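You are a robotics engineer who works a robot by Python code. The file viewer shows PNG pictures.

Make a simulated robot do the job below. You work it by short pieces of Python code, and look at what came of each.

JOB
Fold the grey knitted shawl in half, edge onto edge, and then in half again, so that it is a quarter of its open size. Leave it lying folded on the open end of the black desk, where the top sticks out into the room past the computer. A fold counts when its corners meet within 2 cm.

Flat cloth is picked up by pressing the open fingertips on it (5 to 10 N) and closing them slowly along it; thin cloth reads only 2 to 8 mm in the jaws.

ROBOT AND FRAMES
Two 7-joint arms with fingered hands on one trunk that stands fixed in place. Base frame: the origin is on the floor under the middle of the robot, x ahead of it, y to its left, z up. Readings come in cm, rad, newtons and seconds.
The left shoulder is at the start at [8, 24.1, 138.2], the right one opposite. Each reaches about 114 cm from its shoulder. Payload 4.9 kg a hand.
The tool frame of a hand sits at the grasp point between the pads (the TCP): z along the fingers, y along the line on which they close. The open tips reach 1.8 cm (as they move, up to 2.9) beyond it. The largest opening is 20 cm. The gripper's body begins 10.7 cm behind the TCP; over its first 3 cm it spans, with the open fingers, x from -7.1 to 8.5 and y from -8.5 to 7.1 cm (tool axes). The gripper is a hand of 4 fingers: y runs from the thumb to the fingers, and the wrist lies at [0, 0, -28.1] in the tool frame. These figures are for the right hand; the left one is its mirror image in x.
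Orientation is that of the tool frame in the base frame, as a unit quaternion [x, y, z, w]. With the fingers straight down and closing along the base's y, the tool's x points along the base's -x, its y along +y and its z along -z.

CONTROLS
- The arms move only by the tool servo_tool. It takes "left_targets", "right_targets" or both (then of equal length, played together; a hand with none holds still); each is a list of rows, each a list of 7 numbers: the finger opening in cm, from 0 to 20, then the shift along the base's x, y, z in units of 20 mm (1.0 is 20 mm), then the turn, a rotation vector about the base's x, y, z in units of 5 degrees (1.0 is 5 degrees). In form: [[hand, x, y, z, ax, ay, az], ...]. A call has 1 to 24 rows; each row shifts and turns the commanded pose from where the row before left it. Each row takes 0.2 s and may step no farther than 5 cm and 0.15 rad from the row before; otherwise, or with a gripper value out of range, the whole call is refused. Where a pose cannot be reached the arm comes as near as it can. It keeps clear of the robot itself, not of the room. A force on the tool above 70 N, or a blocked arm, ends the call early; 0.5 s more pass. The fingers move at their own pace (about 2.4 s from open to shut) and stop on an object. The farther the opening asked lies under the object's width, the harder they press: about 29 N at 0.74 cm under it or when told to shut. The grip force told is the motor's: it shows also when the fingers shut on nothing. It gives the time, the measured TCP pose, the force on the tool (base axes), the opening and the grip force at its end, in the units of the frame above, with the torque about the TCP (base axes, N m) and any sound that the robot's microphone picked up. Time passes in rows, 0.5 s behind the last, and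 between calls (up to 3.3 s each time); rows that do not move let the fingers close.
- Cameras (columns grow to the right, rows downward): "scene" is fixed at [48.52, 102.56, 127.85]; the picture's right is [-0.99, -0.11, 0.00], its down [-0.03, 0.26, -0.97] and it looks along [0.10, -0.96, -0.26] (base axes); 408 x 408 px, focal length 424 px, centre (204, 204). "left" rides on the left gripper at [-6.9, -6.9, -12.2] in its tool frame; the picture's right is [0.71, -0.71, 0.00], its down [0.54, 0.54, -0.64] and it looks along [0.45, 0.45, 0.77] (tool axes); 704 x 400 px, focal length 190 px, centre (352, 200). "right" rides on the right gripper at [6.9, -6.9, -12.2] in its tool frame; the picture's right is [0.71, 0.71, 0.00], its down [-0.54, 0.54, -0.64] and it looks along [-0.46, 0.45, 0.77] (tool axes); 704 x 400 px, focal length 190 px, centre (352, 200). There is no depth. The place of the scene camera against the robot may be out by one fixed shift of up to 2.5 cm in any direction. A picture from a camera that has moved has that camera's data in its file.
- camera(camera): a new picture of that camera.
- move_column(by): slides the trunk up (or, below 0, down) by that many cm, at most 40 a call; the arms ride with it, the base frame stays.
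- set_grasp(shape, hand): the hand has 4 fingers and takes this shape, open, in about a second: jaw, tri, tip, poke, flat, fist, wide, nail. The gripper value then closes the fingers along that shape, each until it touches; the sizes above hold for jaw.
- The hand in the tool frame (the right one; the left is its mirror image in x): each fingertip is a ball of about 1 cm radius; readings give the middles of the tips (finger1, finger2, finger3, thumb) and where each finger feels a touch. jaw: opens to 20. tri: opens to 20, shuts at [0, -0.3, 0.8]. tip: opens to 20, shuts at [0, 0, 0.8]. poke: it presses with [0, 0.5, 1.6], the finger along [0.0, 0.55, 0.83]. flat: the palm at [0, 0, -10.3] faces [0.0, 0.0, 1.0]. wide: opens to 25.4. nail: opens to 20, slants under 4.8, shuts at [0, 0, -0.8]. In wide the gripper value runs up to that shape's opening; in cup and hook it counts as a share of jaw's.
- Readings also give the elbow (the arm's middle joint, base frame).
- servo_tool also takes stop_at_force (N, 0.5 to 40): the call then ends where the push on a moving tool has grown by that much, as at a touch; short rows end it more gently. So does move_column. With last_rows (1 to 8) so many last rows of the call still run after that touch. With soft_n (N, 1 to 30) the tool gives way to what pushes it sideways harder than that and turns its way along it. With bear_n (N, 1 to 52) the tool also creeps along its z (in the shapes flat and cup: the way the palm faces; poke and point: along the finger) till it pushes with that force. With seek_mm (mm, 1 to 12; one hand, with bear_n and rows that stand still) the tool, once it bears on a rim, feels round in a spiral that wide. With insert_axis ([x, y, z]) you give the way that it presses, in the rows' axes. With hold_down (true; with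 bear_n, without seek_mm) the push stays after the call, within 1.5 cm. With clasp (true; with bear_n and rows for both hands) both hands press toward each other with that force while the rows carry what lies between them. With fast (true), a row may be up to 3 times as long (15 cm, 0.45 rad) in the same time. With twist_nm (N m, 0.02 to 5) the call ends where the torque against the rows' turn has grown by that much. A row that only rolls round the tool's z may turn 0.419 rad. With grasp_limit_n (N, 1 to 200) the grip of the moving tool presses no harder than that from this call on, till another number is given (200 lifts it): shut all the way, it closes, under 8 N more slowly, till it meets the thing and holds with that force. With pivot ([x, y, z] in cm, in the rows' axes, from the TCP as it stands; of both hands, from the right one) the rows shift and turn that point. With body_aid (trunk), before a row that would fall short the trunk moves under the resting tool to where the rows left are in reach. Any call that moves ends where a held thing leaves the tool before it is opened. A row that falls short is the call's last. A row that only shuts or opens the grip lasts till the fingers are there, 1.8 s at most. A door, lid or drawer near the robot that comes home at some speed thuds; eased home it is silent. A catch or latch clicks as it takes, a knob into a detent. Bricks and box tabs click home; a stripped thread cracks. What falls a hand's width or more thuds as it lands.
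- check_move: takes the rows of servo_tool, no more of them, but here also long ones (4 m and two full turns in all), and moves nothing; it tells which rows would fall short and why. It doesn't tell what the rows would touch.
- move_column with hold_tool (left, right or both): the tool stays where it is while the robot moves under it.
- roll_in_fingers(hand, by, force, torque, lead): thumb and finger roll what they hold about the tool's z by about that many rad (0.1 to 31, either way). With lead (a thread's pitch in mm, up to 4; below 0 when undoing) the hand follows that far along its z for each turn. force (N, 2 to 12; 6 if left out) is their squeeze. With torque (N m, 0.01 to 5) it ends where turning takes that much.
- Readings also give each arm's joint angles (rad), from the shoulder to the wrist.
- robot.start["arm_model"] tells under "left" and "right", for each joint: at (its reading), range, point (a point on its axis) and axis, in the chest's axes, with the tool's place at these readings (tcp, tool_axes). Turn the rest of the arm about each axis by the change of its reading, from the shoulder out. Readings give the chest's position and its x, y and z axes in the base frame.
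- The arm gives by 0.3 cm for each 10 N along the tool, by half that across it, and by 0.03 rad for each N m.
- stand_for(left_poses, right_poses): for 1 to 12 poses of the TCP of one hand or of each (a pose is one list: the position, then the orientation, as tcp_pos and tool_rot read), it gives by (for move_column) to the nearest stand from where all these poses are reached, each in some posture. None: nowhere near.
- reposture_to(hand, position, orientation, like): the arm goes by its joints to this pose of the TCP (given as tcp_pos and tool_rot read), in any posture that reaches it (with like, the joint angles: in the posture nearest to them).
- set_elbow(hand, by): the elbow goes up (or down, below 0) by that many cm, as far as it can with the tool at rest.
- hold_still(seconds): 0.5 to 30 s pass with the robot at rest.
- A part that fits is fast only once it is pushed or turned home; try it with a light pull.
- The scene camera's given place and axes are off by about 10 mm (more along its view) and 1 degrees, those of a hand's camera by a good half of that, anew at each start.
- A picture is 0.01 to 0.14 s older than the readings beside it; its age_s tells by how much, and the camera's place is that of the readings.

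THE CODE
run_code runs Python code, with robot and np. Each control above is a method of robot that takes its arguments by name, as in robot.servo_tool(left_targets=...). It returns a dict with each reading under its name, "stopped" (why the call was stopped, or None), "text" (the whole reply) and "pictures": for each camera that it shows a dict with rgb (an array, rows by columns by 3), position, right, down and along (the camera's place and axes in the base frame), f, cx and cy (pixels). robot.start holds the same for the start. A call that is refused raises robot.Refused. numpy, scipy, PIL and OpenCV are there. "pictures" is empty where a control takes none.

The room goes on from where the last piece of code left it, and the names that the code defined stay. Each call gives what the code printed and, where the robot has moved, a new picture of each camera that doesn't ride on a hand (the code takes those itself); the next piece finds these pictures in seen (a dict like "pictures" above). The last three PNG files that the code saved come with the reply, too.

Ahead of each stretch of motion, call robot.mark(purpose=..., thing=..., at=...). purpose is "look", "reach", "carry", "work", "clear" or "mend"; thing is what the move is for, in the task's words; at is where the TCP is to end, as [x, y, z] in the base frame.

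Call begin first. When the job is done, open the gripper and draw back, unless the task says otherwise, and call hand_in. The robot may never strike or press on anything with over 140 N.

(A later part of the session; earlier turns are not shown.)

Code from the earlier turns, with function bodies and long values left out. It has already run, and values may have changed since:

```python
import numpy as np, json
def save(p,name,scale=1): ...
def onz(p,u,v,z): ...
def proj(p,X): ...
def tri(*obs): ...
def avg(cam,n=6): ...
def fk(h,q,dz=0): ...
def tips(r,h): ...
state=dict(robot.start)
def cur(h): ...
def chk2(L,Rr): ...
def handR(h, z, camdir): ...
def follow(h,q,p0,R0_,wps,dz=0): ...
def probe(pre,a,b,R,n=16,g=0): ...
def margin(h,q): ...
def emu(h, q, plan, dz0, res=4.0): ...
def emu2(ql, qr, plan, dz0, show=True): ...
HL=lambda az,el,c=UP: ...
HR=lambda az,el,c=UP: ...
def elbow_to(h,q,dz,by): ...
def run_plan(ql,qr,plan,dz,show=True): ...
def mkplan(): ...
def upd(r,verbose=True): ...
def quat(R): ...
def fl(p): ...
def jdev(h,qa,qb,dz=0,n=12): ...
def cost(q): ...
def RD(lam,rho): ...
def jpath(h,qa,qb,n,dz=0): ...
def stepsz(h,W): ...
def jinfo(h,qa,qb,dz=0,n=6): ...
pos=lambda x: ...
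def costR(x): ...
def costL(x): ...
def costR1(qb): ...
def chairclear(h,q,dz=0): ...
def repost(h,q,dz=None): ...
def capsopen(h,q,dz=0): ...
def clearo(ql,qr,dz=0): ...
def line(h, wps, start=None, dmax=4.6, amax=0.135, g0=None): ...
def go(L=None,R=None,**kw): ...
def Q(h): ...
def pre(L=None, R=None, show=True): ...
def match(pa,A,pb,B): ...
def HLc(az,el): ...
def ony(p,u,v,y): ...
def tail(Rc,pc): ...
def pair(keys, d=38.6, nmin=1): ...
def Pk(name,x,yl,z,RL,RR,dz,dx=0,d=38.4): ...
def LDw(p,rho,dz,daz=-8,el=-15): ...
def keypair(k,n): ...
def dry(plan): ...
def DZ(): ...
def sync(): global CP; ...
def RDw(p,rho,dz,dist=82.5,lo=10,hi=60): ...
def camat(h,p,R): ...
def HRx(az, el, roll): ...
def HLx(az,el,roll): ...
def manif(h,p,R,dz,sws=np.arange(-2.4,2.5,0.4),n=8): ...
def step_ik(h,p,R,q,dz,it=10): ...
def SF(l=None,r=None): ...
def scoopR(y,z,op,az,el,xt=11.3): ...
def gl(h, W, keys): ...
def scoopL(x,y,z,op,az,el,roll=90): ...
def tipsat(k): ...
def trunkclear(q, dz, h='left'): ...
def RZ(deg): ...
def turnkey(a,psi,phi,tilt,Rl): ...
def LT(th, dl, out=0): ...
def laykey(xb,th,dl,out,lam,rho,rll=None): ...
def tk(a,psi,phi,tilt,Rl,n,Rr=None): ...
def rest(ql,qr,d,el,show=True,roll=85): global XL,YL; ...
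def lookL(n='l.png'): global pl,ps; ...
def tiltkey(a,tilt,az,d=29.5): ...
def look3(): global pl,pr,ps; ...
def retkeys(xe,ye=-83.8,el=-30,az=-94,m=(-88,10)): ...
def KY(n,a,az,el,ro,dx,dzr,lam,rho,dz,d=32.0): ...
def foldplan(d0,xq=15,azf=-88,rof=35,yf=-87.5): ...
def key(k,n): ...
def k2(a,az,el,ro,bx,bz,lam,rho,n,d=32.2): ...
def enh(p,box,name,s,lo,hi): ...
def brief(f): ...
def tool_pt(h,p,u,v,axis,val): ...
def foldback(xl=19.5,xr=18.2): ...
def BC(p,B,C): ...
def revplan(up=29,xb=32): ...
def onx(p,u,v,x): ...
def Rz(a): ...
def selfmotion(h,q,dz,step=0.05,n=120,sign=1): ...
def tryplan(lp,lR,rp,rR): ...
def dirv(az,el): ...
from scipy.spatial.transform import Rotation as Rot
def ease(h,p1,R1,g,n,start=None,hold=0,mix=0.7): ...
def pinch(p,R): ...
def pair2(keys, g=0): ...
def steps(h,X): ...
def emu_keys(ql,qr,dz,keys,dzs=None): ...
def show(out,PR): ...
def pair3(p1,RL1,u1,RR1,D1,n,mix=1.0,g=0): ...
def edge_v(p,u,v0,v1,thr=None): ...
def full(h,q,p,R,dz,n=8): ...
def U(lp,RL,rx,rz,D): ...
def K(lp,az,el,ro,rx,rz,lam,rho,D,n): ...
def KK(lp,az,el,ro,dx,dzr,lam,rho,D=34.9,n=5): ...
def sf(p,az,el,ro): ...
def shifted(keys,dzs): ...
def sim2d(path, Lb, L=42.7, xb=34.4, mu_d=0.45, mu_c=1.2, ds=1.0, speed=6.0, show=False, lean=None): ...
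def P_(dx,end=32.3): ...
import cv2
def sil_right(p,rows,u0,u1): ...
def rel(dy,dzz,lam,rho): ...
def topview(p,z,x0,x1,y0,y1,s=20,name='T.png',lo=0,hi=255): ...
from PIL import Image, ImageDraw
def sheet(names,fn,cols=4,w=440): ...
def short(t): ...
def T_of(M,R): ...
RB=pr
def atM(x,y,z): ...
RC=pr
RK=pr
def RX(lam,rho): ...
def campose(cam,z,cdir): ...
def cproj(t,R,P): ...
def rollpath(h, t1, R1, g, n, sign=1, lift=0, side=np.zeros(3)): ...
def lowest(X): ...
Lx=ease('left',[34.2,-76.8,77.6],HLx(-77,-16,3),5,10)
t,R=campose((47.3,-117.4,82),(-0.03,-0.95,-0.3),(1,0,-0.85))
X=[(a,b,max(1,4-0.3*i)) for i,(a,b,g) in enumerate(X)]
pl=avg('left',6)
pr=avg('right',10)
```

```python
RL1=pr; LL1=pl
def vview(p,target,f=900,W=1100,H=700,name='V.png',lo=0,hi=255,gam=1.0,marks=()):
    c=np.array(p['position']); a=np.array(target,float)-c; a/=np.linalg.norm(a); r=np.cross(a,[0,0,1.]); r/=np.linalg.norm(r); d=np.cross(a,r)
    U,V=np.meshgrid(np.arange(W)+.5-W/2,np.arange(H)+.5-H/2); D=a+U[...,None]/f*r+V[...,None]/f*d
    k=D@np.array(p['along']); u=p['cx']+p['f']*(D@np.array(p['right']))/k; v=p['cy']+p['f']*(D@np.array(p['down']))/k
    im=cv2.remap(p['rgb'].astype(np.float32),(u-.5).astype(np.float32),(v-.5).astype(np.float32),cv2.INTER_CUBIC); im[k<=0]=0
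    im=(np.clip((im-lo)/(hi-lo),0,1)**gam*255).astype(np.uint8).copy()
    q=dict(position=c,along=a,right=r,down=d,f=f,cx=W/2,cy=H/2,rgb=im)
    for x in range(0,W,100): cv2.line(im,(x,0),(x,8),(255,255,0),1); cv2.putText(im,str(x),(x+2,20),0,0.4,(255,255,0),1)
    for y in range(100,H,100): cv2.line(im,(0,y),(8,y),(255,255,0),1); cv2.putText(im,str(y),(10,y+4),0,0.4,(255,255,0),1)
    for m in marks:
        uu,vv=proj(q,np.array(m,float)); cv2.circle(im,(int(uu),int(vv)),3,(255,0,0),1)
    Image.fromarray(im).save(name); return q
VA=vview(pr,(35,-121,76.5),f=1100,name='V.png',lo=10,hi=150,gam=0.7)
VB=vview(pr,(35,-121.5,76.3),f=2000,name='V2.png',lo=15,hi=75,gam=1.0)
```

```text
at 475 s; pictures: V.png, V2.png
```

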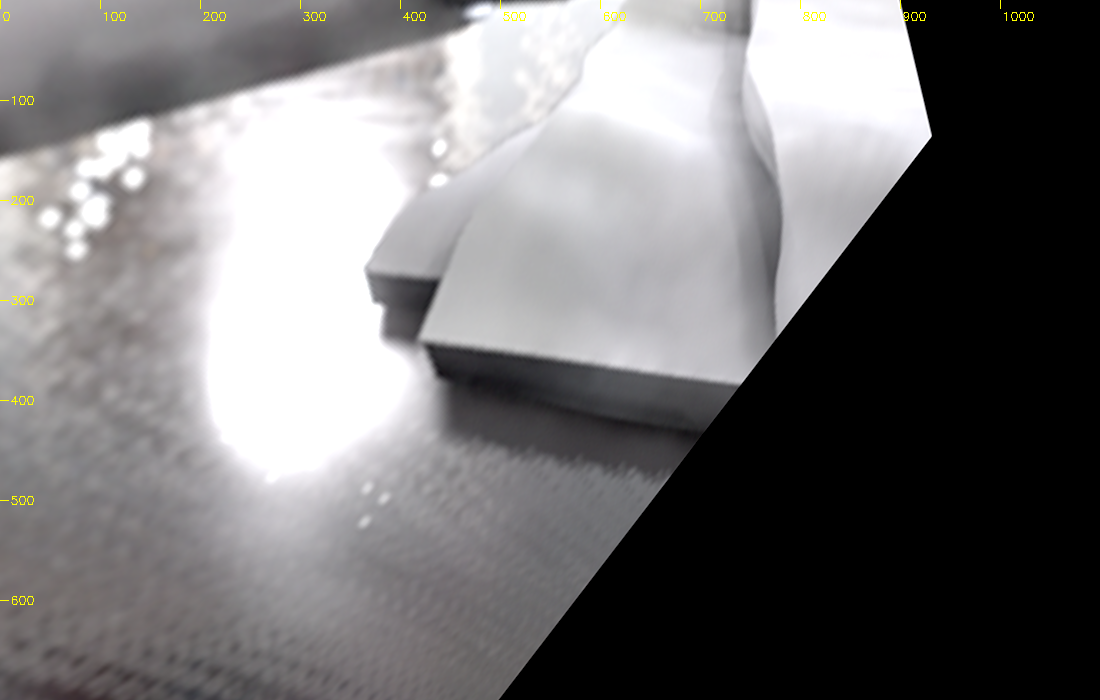

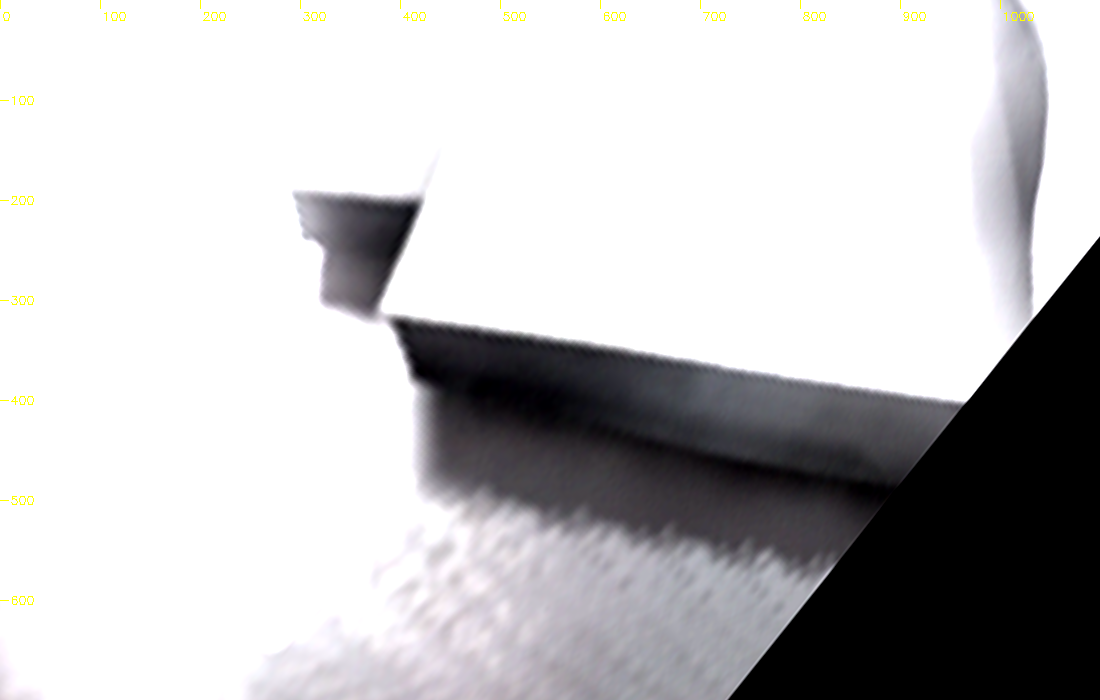

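```python
print('C top',tri((RK,139,156),(VA,367,270)))
print('T3 top',tri((RK,152,171.5),(VA,423,343)))
for nm,(u,v) in dict(Ctop=(367,270),Cbot=(375,303),blk_top=(384,306),blk_bot=(382,337),T3top=(423,343),T3bot=(440,378),T3refl=(445,440)).items():
    print(nm,[onz(VA,u,v,z).round(2).tolist() for z in (75.6,76.2,76.8,77.3)])
for nm,(u,v) in dict(C=(139,156),T3=(152,171.5),T4=(183,185)).items(): print(nm,[onz(RK,u,v,z).round(2).tolist() for z in (76.2,76.8,77.3)])
enh(pr,(115,190,195,250),'R1.png',14,15,110)
VC=vview(pr,(26,-121,76.5),f=1500,name='V.png',lo=30,hi=170,gam=0.8)
```

```text
C top (array([  35. , -123. ,   76.7]), [0.78, 0.78])
T3 top (array([  36.9, -121.5,   76.7]), [0.79, 0.79])
Ctop [[30.61, -125.52, 75.6], [32.12, -124.81, 76.2], [33.64, -124.09, 76.8], [34.9, -123.5, 77.3]]
Cbot [[32.02, -124.76, 75.6], [33.4, -124.11, 76.2], [34.79, -123.47, 76.8], [35.94, -122.93, 77.3]]
blk_top [[32.1, -124.56, 75.6], [33.48, -123.94, 76.2], [34.85, -123.31, 76.8], [36.0, -122.79, 77.3]]
blk_bot [[33.27, -124.1, 75.6], [34.54, -123.51, 76.2], [35.81, -122.93, 76.8], [36.87, -122.44, 77.3]]
T3top [[33.32, -123.42, 75.6], [34.58, -122.89, 76.2], [35.85, -122.37, 76.8], [36.91, -121.93, 77.3]]
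T3bot [[34.38, -122.75, 75.6], [35.55, -122.29, 76.2], [36.72, -121.83, 76.8], [37.7, -121.44, 77.3]]
T3refl [[36.04, -122.07, 75.6], [37.06, -121.67, 76.2], [38.08, -121.26, 76.8], [38.93, -120.93, 77.3]]
C [[34.97, -122.39, 76.2], [34.98, -121.63, 76.8], [34.99, -121.0, 77.3]]
T3 [[36.98, -120.8, 76.2], [36.94, -120.08, 76.8], [36.9, -119.48, 77.3]]
T4 [[38.62, -116.5, 76.2], [38.54, -115.89, 76.8], [38.47, -115.38, 77.3]]
at 475 s; pictures: R1.png, V.png
```

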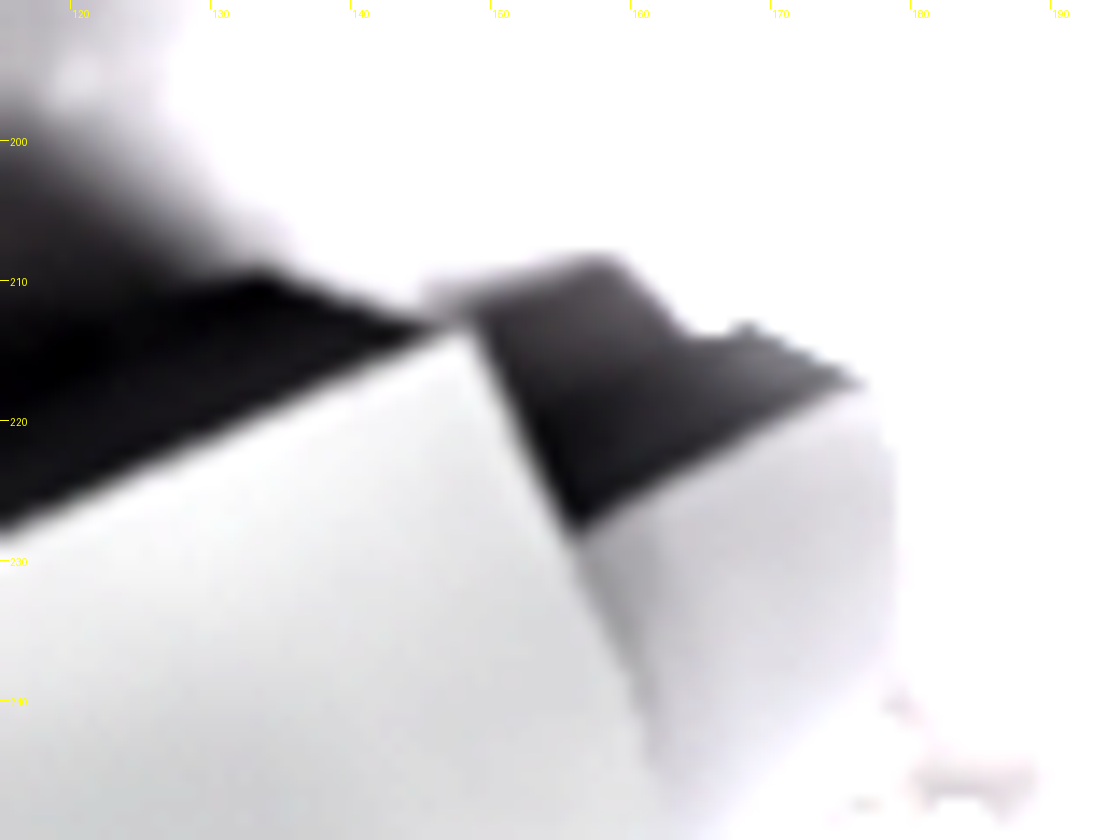

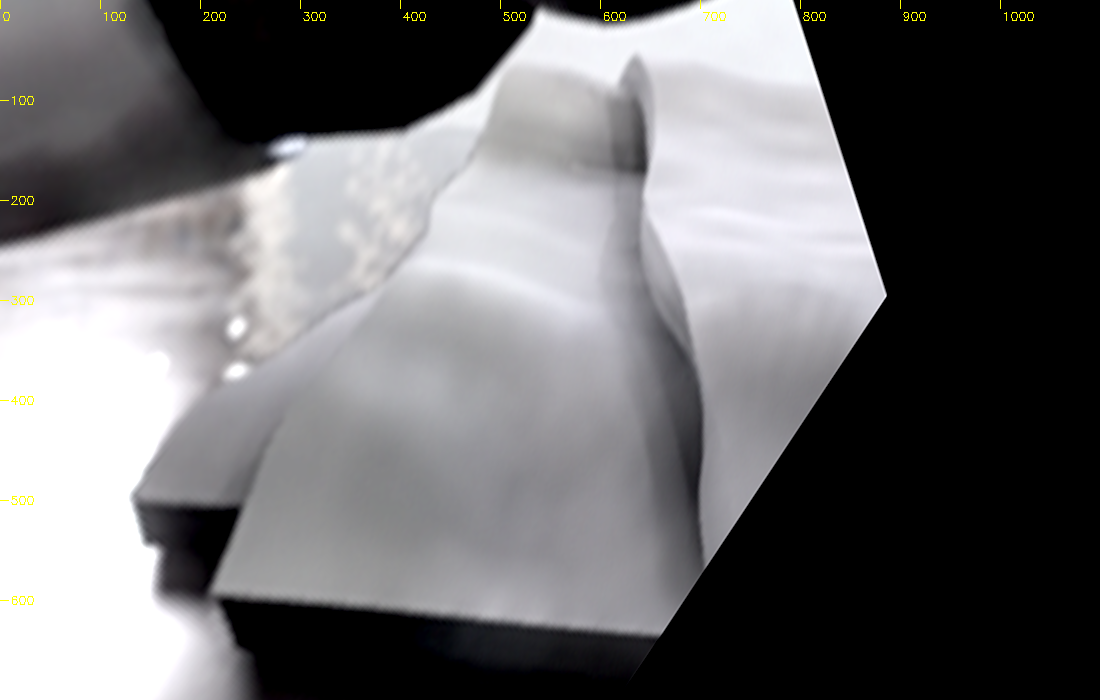

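```python
from scipy import ndimage as ndi
def tv(p,z=77.7,x0=8,x1=42,y0=-128,y1=-79,s=8):
    xs=np.arange(x0,x1,1/s); ys=np.arange(y1,y0,-1/s)
    X,Y=np.meshgrid(xs,ys); D=np.stack([X,Y,np.full_like(X,z)],-1)-np.array(p['position'])
    a=D@np.array(p['along']); u=p['cx']+p['f']*(D@np.array(p['right']))/a; v=p['cy']+p['f']*(D@np.array(p['down']))/a
    g=p['rgb'].astype(np.float32).mean(2)
    im=cv2.remap(g,(u-0.5).astype(np.float32),(v-0.5).astype(np.float32),cv2.INTER_CUBIC)
    hp=ndi.gaussian_filter(im,1.2)-ndi.gaussian_filter(im,7)
    return np.clip(hp,-5,5).astype(np.float32),im
A,Ai=tv(RB); Bm,Bi=tv(RK); Cm,Ci=tv(RC)
Image.fromarray(np.hstack([((m+5)*25).astype(np.uint8) for m in (A,Cm,Bm)])).resize((3*272*2,392*2)).save('T.png')
def match(A,Bm,x,y,w=22,sr=75,s=8,x0=8,y1=-79):
    i=int((y1-y)*s); j=int((x-x0)*s); T=A[i-w:i+w,j-w:j+w]
    i0=max(0,i-w-sr); j0=max(0,j-w-35); S=Bm[i0:i+w+15,j0:j+w+45]
    r=cv2.matchTemplate(S,T,cv2.TM_CCOEFF_NORMED); k=np.unravel_index(r.argmax(),r.shape)
    return round((j0+k[1]+w-j)/s,1),round(-(i0+k[0]+w-i)/s,1),round(float(r.max()),2)
for y in (-91,-95,-99,-103,-107,-111,-115,-119):
    print(y,[match(A,Bm,x,y) for x in (21.5,25,29)])
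```

```text
-91 [(np.float64(0.8), np.float64(4.4), 0.67), (np.float64(1.1), np.float64(4.9), 0.67), (np.float64(0.2), np.float64(3.9), 0.41)]
-95 [(np.float64(-0.4), np.float64(3.2), 0.63), (np.float64(1.2), np.float64(5.5), 0.55), (np.float64(-3.0), np.float64(1.2), 0.55)]
-99 [(np.float64(-0.4), np.float64(-0.4), 0.73), (np.float64(1.6), np.float64(5.8), 0.41), (np.float64(-3.0), np.float64(1.4), 0.49)]
-103 [(np.float64(-0.4), np.float64(-0.4), 0.64), (np.float64(1.9), np.float64(5.8), 0.46), (np.float64(0.2), np.float64(5.9), 0.46)]
-107 [(np.float64(-0.5), np.float64(6.1), 0.7), (np.float64(4.9), np.float64(1.2), 0.49), (np.float64(-1.4), np.float64(5.1), 0.43)]
-111 [(np.float64(-0.1), np.float64(-1.9), 0.66), (np.float64(3.0), np.float64(6.1), 0.53), (np.float64(-2.8), np.float64(2.6), 0.43)]
-115 [(np.float64(-0.6), np.float64(1.0), 0.6), (np.float64(3.4), np.float64(6.2), 0.43), (np.float64(3.4), np.float64(7.8), 0.42)]
-119 [(np.float64(-0.6), np.float64(6.1), 0.65), (np.float64(4.0), np.float64(5.9), 0.51), (np.float64(4.1), np.float64(8.5), 0.55)]
at 475 s; pictures: T.png
```

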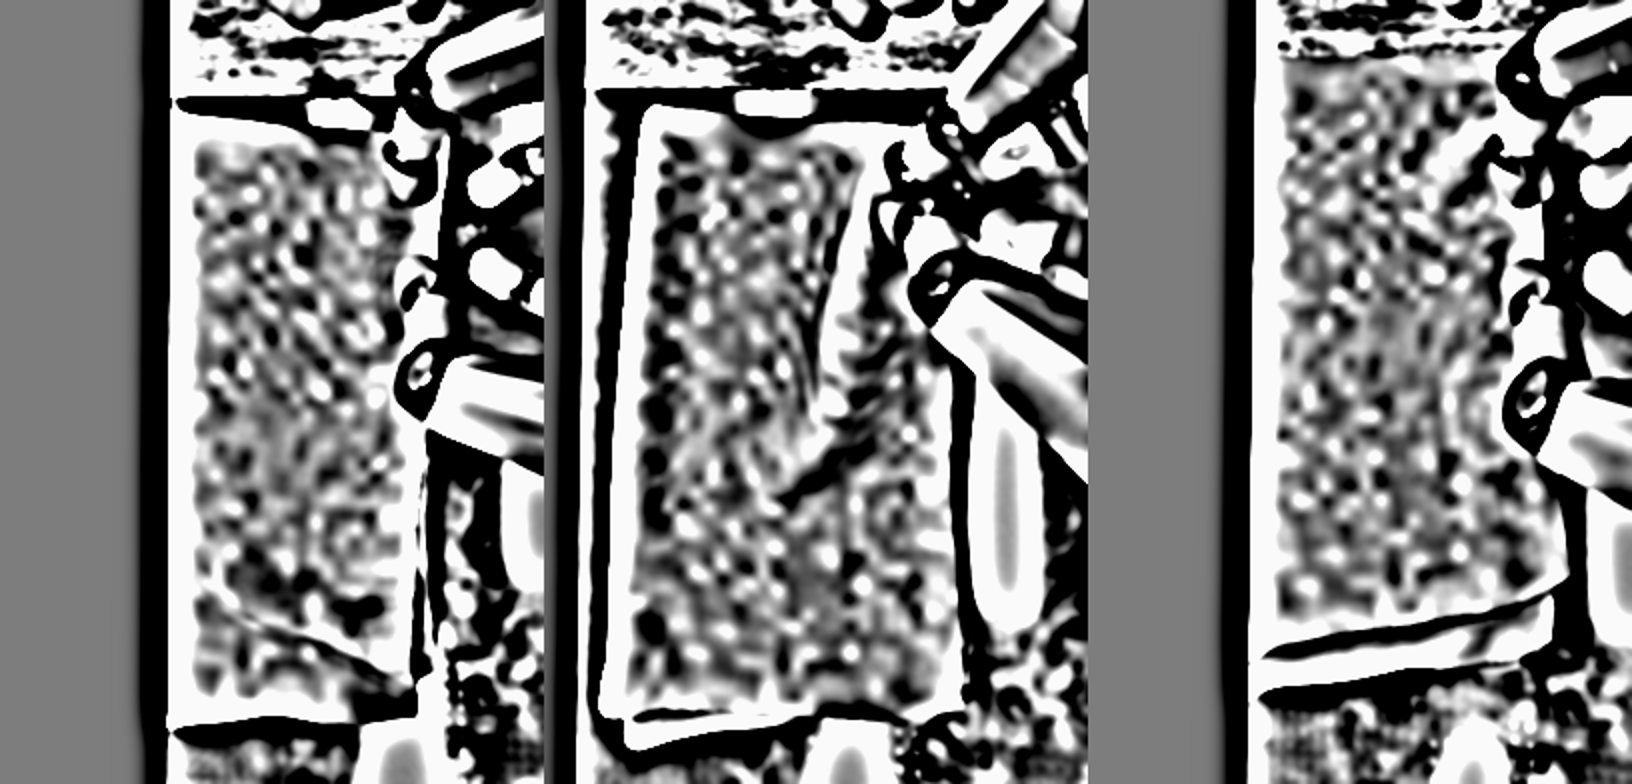

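```python
def RV(camaz,tilt=None):
    return handR('right',(0,0,-1),dirv(camaz,0))
print('fold L',[onz(LL1,u,v,77.5).round(1).tolist() for u,v in [(626,158),(600,122),(560,70),(525,28),(508,6)]])
t=np.array([24.5,-102.5,86.5])
X,ro=rollpath('right',t,RV(3),18,16,-1 if False else 0,lift=6)
X=[(a,b,min(18,1+max(0,i-3)*1.6)) for i,(a,b,g) in enumerate(X)]
Lx,rl=rollpath('left',[39,-70,75],HLx(-74,-10,170),5,24,0)
print(ro,rl,steps('right',X),steps('left',Lx),lowest(X))
pre(Lx,X)
```

```text
fold L [[11.8, -84.6, 77.5], [11.6, -89.7, 77.5], [11.4, -101.2, 77.5], [11.5, -117.7, 77.5], [11.3, -131.9, 77.5]]
0.5967731012255237 2.900260131180245 (2.7, 0.098) (0.5, 0.136) [81.6 82.  82.8 80.4]
left 24 [-0.59  1.15 -1.43  1.31 -0.1  -0.6   0.66] e0.05 (0.65, 7) [40. -3. 81.]
right 24 [ 1.8   1.76 -1.51  0.89  1.68 -1.74  1.41] e0.05 (0.05, 1) [  2. -68. 107.]
clear (np.float64(5.4), 'cam', 'fo') | every row is in reach
at 475 s; pictures: scene
```

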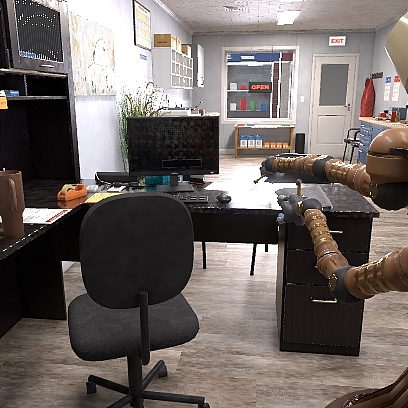

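```python
def twist(p0,az0,p1,az1,n,g=18):
    out=[]
    for i in range(1,n+1):
        t=i/n; s=0.5*(3*t*t-2*t**3)+0.5*t
        p=np.array(p0)+(np.array(p1)-p0)*np.array([s,s**2.2,s]); out.append((p,RV(az0+(az1-az0)*s),g))
    return out
p0=np.array([24.5,-102.5,79.0]); p1=np.array([17,-92,79.0])
for az0 in (3,-87):
    X,ro=rollpath('right',t,RV(az0),18,20,0,lift=6)
    Y=X+[(p0,RV(az0),18)]+twist(p0,az0,p1,az0+87,20)
    q=emu('right',Q('right'),[(w[0],w[1],DZ(),1) for w in Y],DZ())
    print(az0,round(ro,2),max(x[-1][1] for x in q)); 
    for i in (19,20,25,30,35,40): print('  ',q[i][-1][0].round(2),fk('right',q[i][-1][0],DZ())[2][3].round(0))
    Z=[X[4],X[9],X[14],X[19]]+Y[20::4]
    print(chk2(None,Z))
```

```text
3 0.6 8.65121516150806
   [ 1.8   1.76 -1.51  0.89  1.68 -1.74  1.41] [  2. -68. 107.]
   [ 1.83  1.68 -1.55  0.97  1.64 -1.65  1.45] [  1. -69. 103.]
   [ 1.84  1.53 -1.26  1.    1.37 -1.81  1.13] [ -0. -69.  98.]
   [ 1.84  1.39 -1.    1.09  1.12 -1.98  0.65] [ -0. -68.  93.]
   [ 1.84  1.44 -1.09  1.06  1.21 -1.98  0.22] [ -0. -69.  94.]
   [ 1.84  1.5  -1.22  1.04  1.35 -1.98 -0.05] [ -0. -69.  97.]
right hand would fall short: row 9, 10 (row 9: the arm would meet the robot's body; short by 2.1 cm and 0.175 rad; another posture of the arm reaches the last pose; with body_aid the robot looks for a place from which the rows are in reach)
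-87 2.17 8.650725034035743
   [ 1.76  1.62 -1.18  0.89  1.36 -1.9   2.97] [  3. -69. 102.]
   [ 1.75  1.42 -1.    0.96  1.1  -1.93  2.96] [  3. -69.  94.]
   [ 1.79  1.43 -1.03  1.    1.14 -1.93  2.66] [  2. -69.  94.]
   [ 1.84  1.39 -1.    1.09  1.12 -1.98  2.22] [ -0. -68.  93.]
   [ 1.84  1.43 -1.09  1.06  1.21 -1.98  1.79] [ -0. -69.  94.]
   [ 1.84  1.5  -1.22  1.04  1.35 -1.98  1.52] [ -0. -69.  97.]
right hand would fall short: row 9, 10 (row 9: the arm would meet the robot's body; short by 1.9 cm and 0.157 rad; another posture of the arm reaches the last pose; with body_aid the robot looks for a place from which the rows are in reach)
at 475 s; pictures: scene
```

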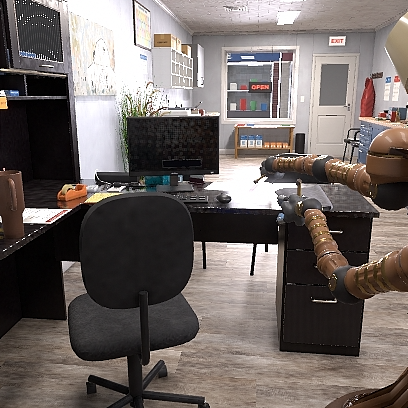

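```python
for h in ('left','right'): print(h,[np.round(j['range'],2).tolist() for j in robot.start['arm_model'][h]['joints']] if 'joints' in robot.start['arm_model'][h] else robot.start['arm_model'][h])
print(fk('right',Q('right'),DZ())[2].round(1)); print(fk('left',Q('left'),DZ())[2].round(1))
```

```text
left {'at': [0.80966, 1.73573, -1.41878, 2.09195, -1.35612, 1.61775, -0.27088], 'range': [[-1.8675, 1.8675], [-1.15192, 2.16421], [-2.56563, 2.56563], [0.03491, 2.56563], [-2.86234, 2.86234], [-2.00713, 2.00713], [-3.00197, 3.00197]], 'point': [[7.23, 23.98, 11.1], [7.29, 23.99, 0.07], [16.41, 33.57, 2.33], [40.57, 53.03, 8.23], [47.97, 41.43, 9.78], [55.46, 14.41, 11.14], [55.52, 14.42, 4.14]], 'axis': [[-0.0051, -0.0008, 1.0], [0.7241, -0.6897, 0.0032], [-0.6795, -0.7141, -0.1682], [0.2266, 0.0138, -0.9739], [-0.2668, 0.9625, -0.0484], [0.9635, 0.2675, 0.0092], [-0.0093, -0.001, 1.0]], 'slides': [False, False, False, False, False, False, False], 'tcp': [55.72, 14.44, -16.93], 'tool_axes': [[-1.0, 0.0, -0.0093], [0.0, 1.0, 0.001], [0.0093, 0.001, -1.0]]}
right {'at': [-0.50562, 1.64026, 1.46293, 1.67168, 1.49435, 1.66941, 0.39776], 'range': [[-1.8675, 1.8675], [-1.15192, 2.16421], [-2.56563, 2.56563], [0.03491, 2.56563], [-2.86234, 2.86234], [-2.00713, 2.00713], [-3.00197, 3.00197]], 'point': [[7.23, -24.21, 11.07], [7.29, -24.2, 0.03], [18.99, -17.72, 1.03], [48.27, -6.21, 3.81], [57.13, -16.71, 5.5], [67.92, -42.47, 8.34], [67.98, -42.46, 1.34]], 'axis': [[0.0051, 0.0008, -1.0], [0.4844, -0.8749, 0.0018], [0.8724, 0.4831, 0.0743], [0.1177, -0.06, -0.9912], [0.3842, -0.9177, 0.1012], [0.922, 0.387, 0.009], [0.0094, 0.0009, -1.0]], 'slides': [False, False, False, False, False, False, False], 'tcp': [68.18, -42.44, -19.73], 'tool_axes': [[-1.0, 0.0004, -0.0094], [0.0004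, 1.0, 0.0009], [0.0094, 0.0009, -1.0]]}
[[   8.   -24.6  109.6]
 [   8.   -24.6   98.6]
 [  10.6  -37.8   98.7]
 [  20.5  -67.7   97.4]
 [  24.6  -80.9   96.9]
 [  40.  -104.1   93.1]
 [  39.8 -110.8   91. ]]
[[  8.   23.6 109.6]
 [  8.   23.6  98.6]
 [ 11.9  13.9  90.1]
 [ 20.9 -11.4  73.5]
 [ 23.8 -24.9  74.7]
 [ 27.6 -50.6  85.4]
 [ 29.1 -57.1  83.5]]
at 475 s; pictures: none, as the robot has not moved
```

```python
def trial(dz,p1,az0=3,p0=np.array([24.5,-102.5,79.0]),rot=87,eb=0):
    X,ro=rollpath('right',p0+[0,0,7.5],RV(az0),18,20,0,lift=6)
    pl_=[(w[0],w[1],DZ()+(dz-DZ())*(i+1)/20,1) for i,w in enumerate(X)]+[(p0,RV(az0),dz,3)]
    A=emu('right',Q('right'),pl_,DZ()); q=A[-1][-1][0]
    if eb: q=elbow_to('right',q,dz,eb)
    Y=twist(p0,az0,p1,az0+rot,20); B=emu('right',q,[(w[0],w[1],dz,1) for w in Y],dz)
    return round(max(x[-1][1] for x in A+B),2),q.round(2),B[-1][-1][0].round(2),fk('right',B[-1][-1][0],dz)[2][3].round(0)
for dz in (-39,-30,-22):
    for x in (18,22,25):
        for eb in (0,12):
            print(dz,x,eb,*trial(dz,np.array([x,-92.5,79.]),eb=eb))
```

```text
-39 18 0 7.79 [ 1.83  1.68 -1.54  0.96  1.64 -1.65  1.45] [ 1.84  1.49 -1.19  1.07  1.33 -1.98 -0.03] [ -0. -69.  96.]
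-39 18 12 7.79 [ 1.83  1.68 -1.54  0.96  1.64 -1.65  1.45] [ 1.84  1.49 -1.19  1.07  1.33 -1.98 -0.03] [ -0. -69.  96.]
-39 22 0 5.46 [ 1.83  1.68 -1.54  0.96  1.64 -1.65  1.45] [ 1.84  1.44 -1.15  1.19  1.3  -1.98  0.06] [ -0. -69.  95.]
-39 22 12 5.46 [ 1.83  1.68 -1.54  0.96  1.64 -1.65  1.45] [ 1.84  1.44 -1.15  1.19  1.3  -1.98  0.06] [ -0. -69.  95.]
-39 25 0 3.53 [ 1.83  1.68 -1.54  0.96  1.64 -1.65  1.45] [ 1.84  1.42 -1.13  1.26  1.29 -1.98  0.12] [ -0. -69.  93.]
-39 25 12 3.53 [ 1.83  1.68 -1.54  0.96  1.64 -1.65  1.45] [ 1.84  1.42 -1.13  1.26  1.29 -1.98  0.12] [ -0. -69.  93.]
-30 18 0 7.02 [ 1.83  1.5  -1.44  0.99  1.44 -1.64  1.45] [ 1.84  1.21 -0.99  1.17  1.   -1.98 -0.09] [  0. -67.  94.]
-30 18 12 7.02 [ 1.83  1.5  -1.44  0.99  1.44 -1.64  1.45] [ 1.84  1.21 -0.99  1.17  1.   -1.98 -0.09] [  0. -67.  94.]
-30 22 0 4.71 [ 1.83  1.5  -1.44  0.99  1.44 -1.64  1.45] [ 1.84  1.21 -1.02  1.26  1.03 -1.98  0.  ] [  0. -67.  94.]
-30 22 12 4.71 [ 1.83  1.5  -1.44  0.99  1.44 -1.64  1.45] [ 1.84  1.21 -1.02  1.26  1.03 -1.98  0.  ] [  0. -67.  94.]
-30 25 0 2.79 [ 1.83  1.5  -1.44  0.99  1.44 -1.64  1.45] [ 1.84  1.2  -1.03  1.32  1.05 -1.98  0.07] [  0. -66.  93.]
-30 25 12 2.79 [ 1.83  1.5  -1.44  0.99  1.44 -1.64  1.45] [ 1.84  1.2  -1.03  1.32  1.05 -1.98  0.07] [  0. -66.  93.]
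-22 18 0 0.05 [ 1.8   1.61 -1.89  0.97  1.78 -1.34  1.44] [ 1.84  2.03 -2.48  1.48  2.32 -0.84 -0.09] [ -0. -65. 132.]
-22 18 12 0.05 [ 1.8   1.61 -1.89  0.97  1.78 -1.34  1.44] [ 1.84  2.03 -2.48  1.48  2.32 -0.84 -0.09] [ -0. -65. 132.]
-22 22 0 0.05 [ 1.8   1.61 -1.89  0.97  1.78 -1.34  1.44] [ 1.84  1.97 -2.36  1.45  2.19 -0.92  0.02] [ -0. -66. 130.]
-22 22 12 0.05 [ 1.8   1.61 -1.89  0.97  1.78 -1.34  1.44] [ 1.84  1.97 -2.36  1.45  2.19 -0.92  0.02] [ -0. -66. 130.]
-22 25 0 0.05 [ 1.8   1.61 -1.89  0.97  1.78 -1.34  1.44] [ 1.84  1.91 -2.26  1.43  2.09 -0.99  0.1 ] [ -0. -67. 128.]
-22 25 12 0.05 [ 1.8   1.61 -1.89  0.97  1.78 -1.34  1.44] [ 1.84  1.91 -2.26  1.43  2.09 -0.99  0.1 ] [ -0. -67. 128.]
at 475 s; pictures: none, as the robot has not moved
```

```python
robot.mark(purpose='mend',thing='grey knitted shawl',at=[39.4,-130.7,101.3])
r=upd(robot.move_column(by=17))
p0=np.array([24.3,-102.5,79.0]); 
t=p0+[0,0,7.5]
X,ro=rollpath('right',t,RV(3),18,16,0,lift=2)
X=[(a,b,min(18,1+(i+1)*1.5)) for i,(a,b,g) in enumerate(X)]
Y=twist(p0,3,np.array([19,-92.5,79.]),90,20)
pre(None,X); print(steps('right',X),lowest(X))
print(chk2(None,X[3::4]+[(p0,RV(3),18)]+Y[1::2]))
```

```text
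t 477.6 stopped None dz -22.0
  left [34.17, -76.73, 94.49] q [-1.19  0.89 -0.24  1.09  0.08 -0.67  2.42] el [20.87, -10.83, 91.04] w 4.9 gf 0.1 F [-0.2, 0.0, 0.2]
  right [39.45, -130.91, 101.11] q [ 1.37  1.58 -1.95  0.41  0.69 -0.63  1.48] el [20.9, -66.99, 114.9] w 0.95 gf 0.0 F [-0.1, 0.0, 0.0]
   ['stops so far: 1']
left 16 [-1.19  0.89 -0.24  1.09  0.08 -0.67  2.42] e0.00 (0.58, 7) [ 21. -11.  90.]
right 16 [ 1.82  1.7  -1.85  0.99  1.84 -1.41  1.44] e0.04 (0.03, 1) [  1. -69. 120.]
clear (np.float64(4.6), 'cam', 'fo') | every row is in reach
(2.99, 0.098) [95.9 97.6 84.7 90.7]
every row is in reach
at 478 s; pictures: scene
```

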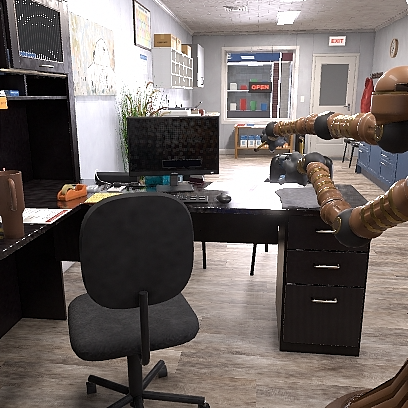

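```python
robot.mark(purpose='mend',thing='grey knitted shawl',at=[float(v) for v in t])
r=go(None,X)
pl=avg('left',6); pr=avg('right',6)
save(pr,'R.png',2); save(pl,'L.png',2)
topview(pr,77.5,4,44,-129,-77,18,'T.png',20,230);
print(tips(state,'right'))
```

```text
t 481.2 stopped None dz -21.7
  left [34.09, -76.94, 94.62] q [-1.18  0.88 -0.25  1.09  0.08 -0.66  2.43] el [20.75, -10.62, 91.32] w 4.9 gf 0.1 F [0.4, 0.2, 0.6]
  right [24.16, -101.91, 86.69] q [ 1.86  1.63 -1.71  1.04  1.68 -1.48  1.48] el [-0.76, -68.21, 118.48] w 17.58 gf 0.0 F [0.4, 0.2, 0.5]
   ["right joints allow a turn about the tool's z of: [1.571, -4.363]", 'stops so far: 1']
[[  31.61 -108.56   85.79]
 [  17.5  -109.25   85.87]
 [  16.82  -95.28   85.79]
 [  30.96  -94.39   85.84]]
at 481 s; pictures: scene, R.png, L.png, T.png
```

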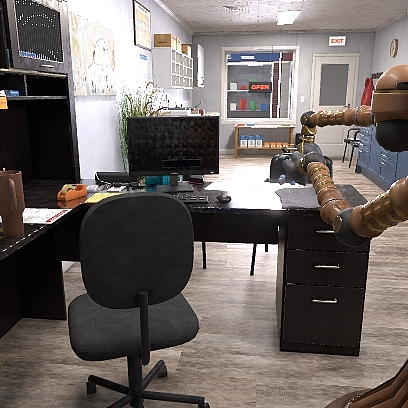

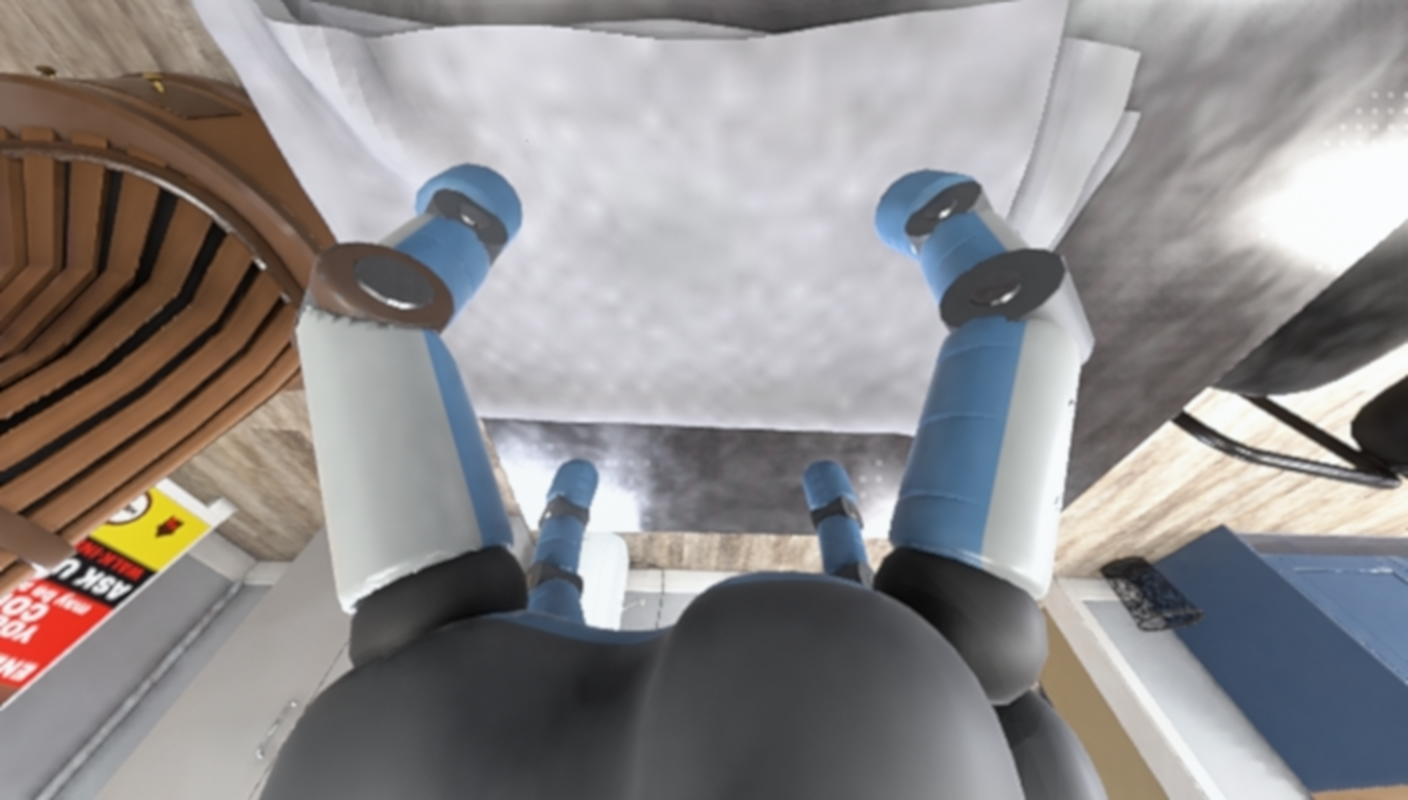

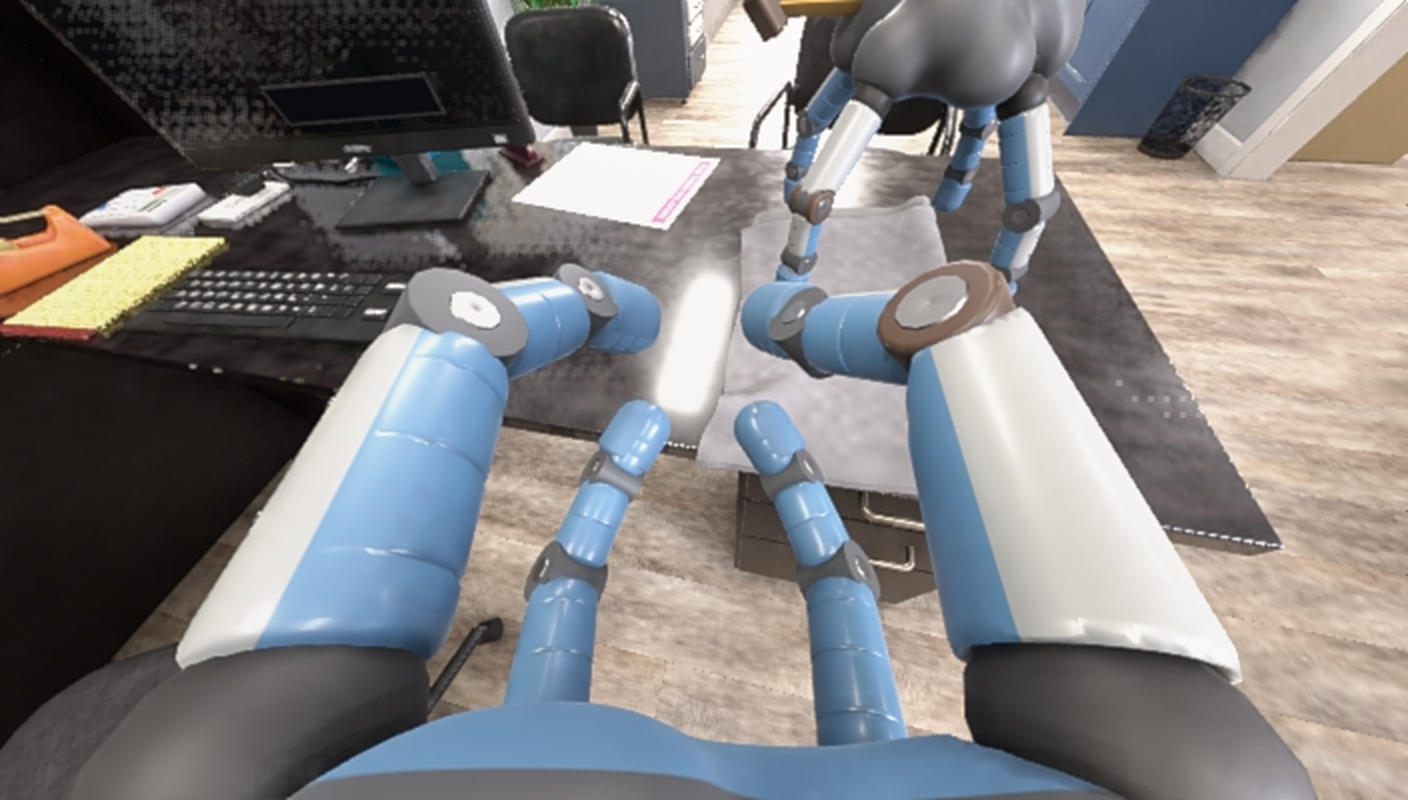

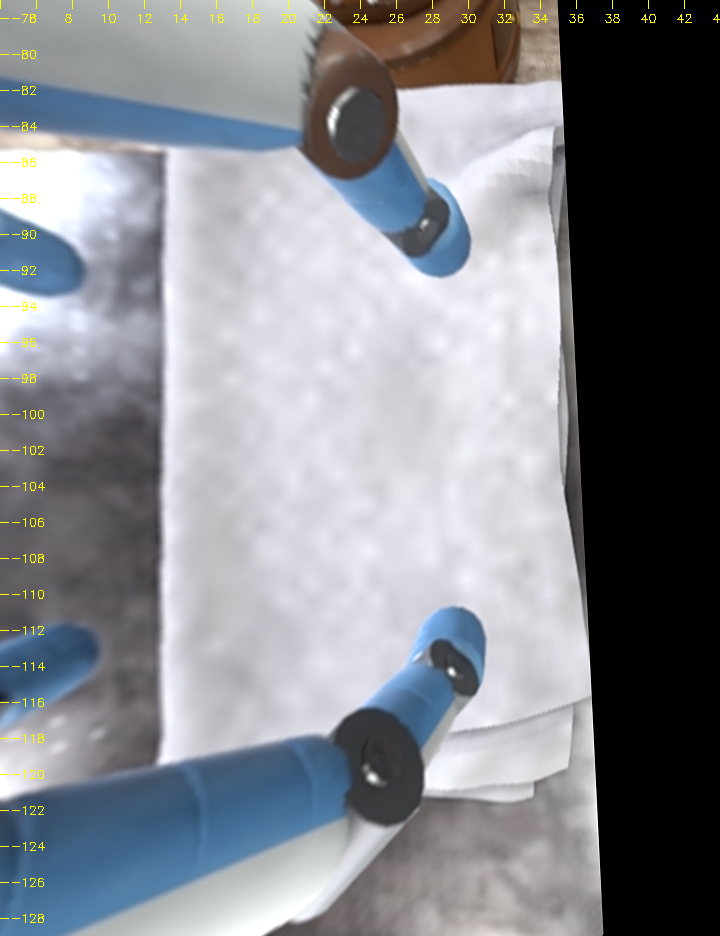

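```python
RM=pr; LM=pl
topview(pr,76.8,22,38,-125,-111,60,'T.png',120,240);
```

```text
at 481 s; pictures: T.png
```

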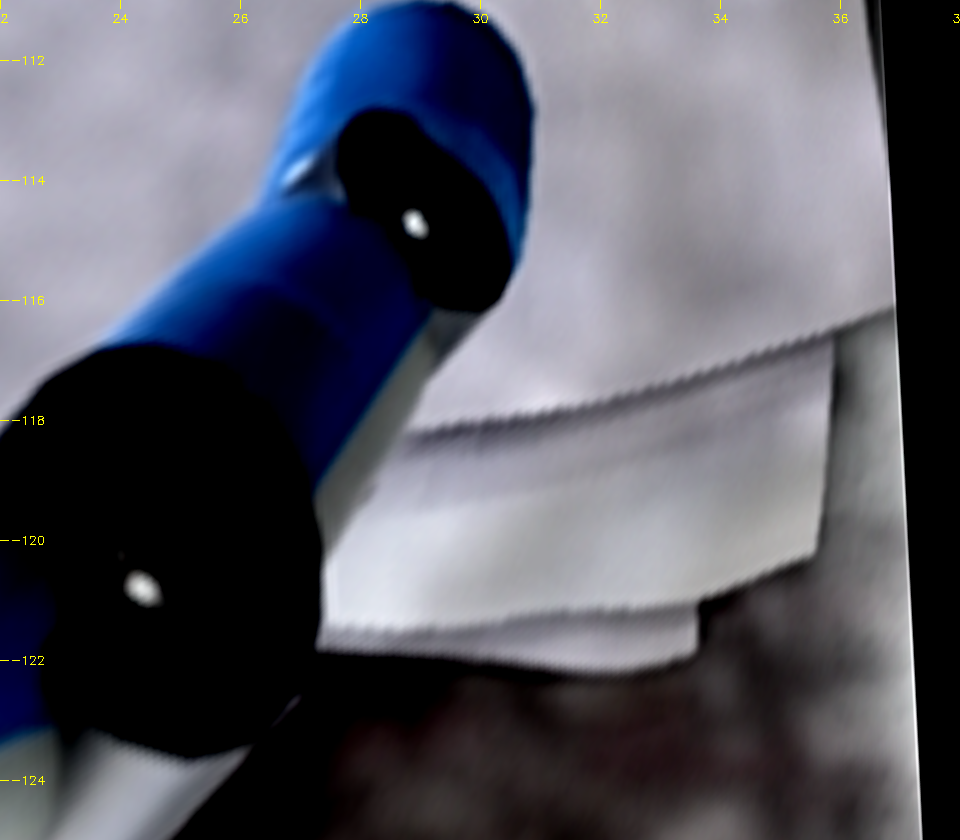

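```python
p,R=cur('right')
X=line('right',[([24.6,-102.2,83.5],R,17.6,1),([24.8,-102.3,81.0],R,17.6,1),([24.8,-102.3,80.3],R,17.6,1)])
robot.mark(purpose='mend',thing='grey knitted shawl',at=[24.8,-102.3,79.0])
r=go(None,X)
X=line('right',[([24.8,-102.3,78.2],R,17.6,7)])
r=go(None,X,stop_at_force=6)
print(tips(state,'right')); print([l for l in r['text'].split('\n') if 'touch' in l])
```

```text
t 482.3 stopped None dz -22.2
  left [34.09, -76.92, 94.6] q [-1.18  0.89 -0.25  1.09  0.08 -0.66  2.43] el [20.81, -10.83, 90.57] w 4.9 gf 0.1 F [1.0, 0.0, -0.3]
  right [24.51, -102.61, 80.39] q [ 1.82  1.57 -1.75  0.98  1.66 -1.41  1.46] el [0.73, -68.64, 115.12] w 17.65 gf 0.0 F [-0.1, 0.6, -0.3]
   ["right joints allow a turn about the tool's z of: [1.571, -4.363]", 'stops so far: 1']
t 484.2 stopped stopped in row 7 (right hand): the force on the tool changed by as much as was asked; the commanded pose now lies on the row's line, as far along as the tool got dz -21.9
  left [34.09, -76.92, 94.63] q [-1.19  0.89 -0.25  1.09  0.08 -0.66  2.43] el [21.18, -10.55, 91.34] w 4.9 gf 0.0 F [-0.7, -1.6, 0.1]
  right [24.9, -102.5, 79.1] q [ 1.82  1.55 -1.76  0.97  1.65 -1.4   1.46] el [1.08, -68.45, 114.49] w 17.63 gf 0.1 F [-0.4, 0.0, 3.8]
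   ["right joints allow a turn about the tool's z of: [1.571, -4.363]", 'stops so far: 1', "stopped in row 7 (right hand): the force on the tool changed by as much as was asked; the commanded pose now lies on the row's line, as far along as the tool got"]
[[  32.14 -109.06   78.29]
 [  18.36 -109.78   78.37]
 [  17.69  -95.93   78.25]
 [  31.55  -95.34   78.26]]
[]
at 484 s; pictures: scene
```

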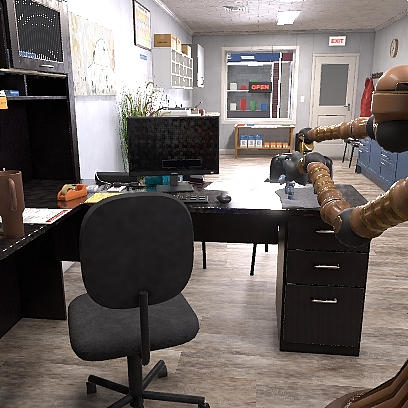

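```python
p,R=cur('right'); pT0=p.copy()
def twp(s): return np.array([pT0[0]+(19-pT0[0])*s, pT0[1]-2.8*np.sin(np.pi*min(1,s/0.7))+10.2*s**2.6, pT0[2]-0.05])
N=32; SS=[0.4*(3*t*t-2*t**3)+0.6*t for t in (np.arange(1,N+1)/N)]
TW=[(twp(s),RV(3+93*s),17.6) for s in SS]
print(chk2(None,TW[1::2]),steps('right',TW))
robot.mark(purpose='mend',thing='grey knitted shawl',at=[float(v) for v in TW[-1][0]])
r=go(None,TW[:16],bear_n=6)
pl=avg('left',6); pr=avg('right',4)
save(pl,'L.png',2); save(pr,'R.png',2)
```

```text
every row is in reach (0.97, 0.061)
t 488.0 stopped None dz -21.9
  left [34.08, -76.92, 94.61] q [-1.19  0.88 -0.25  1.09  0.08 -0.66  2.43] el [21.18, -10.55, 91.34] w 4.9 gf 0.1 F [0.7, 0.2, 0.3]
  right [21.97, -102.87, 79.04] q [ 1.86  1.52 -1.7   0.96  1.6  -1.43  0.61] el [-0.78, -68.18, 113.22] w 17.7 gf 0.1 F [1.5, -2.0, 5.0]
   ["right joints allow a turn about the tool's z of: [2.443, -3.491]", 'stops so far: 1']
at 488 s; pictures: scene, L.png, R.png
```

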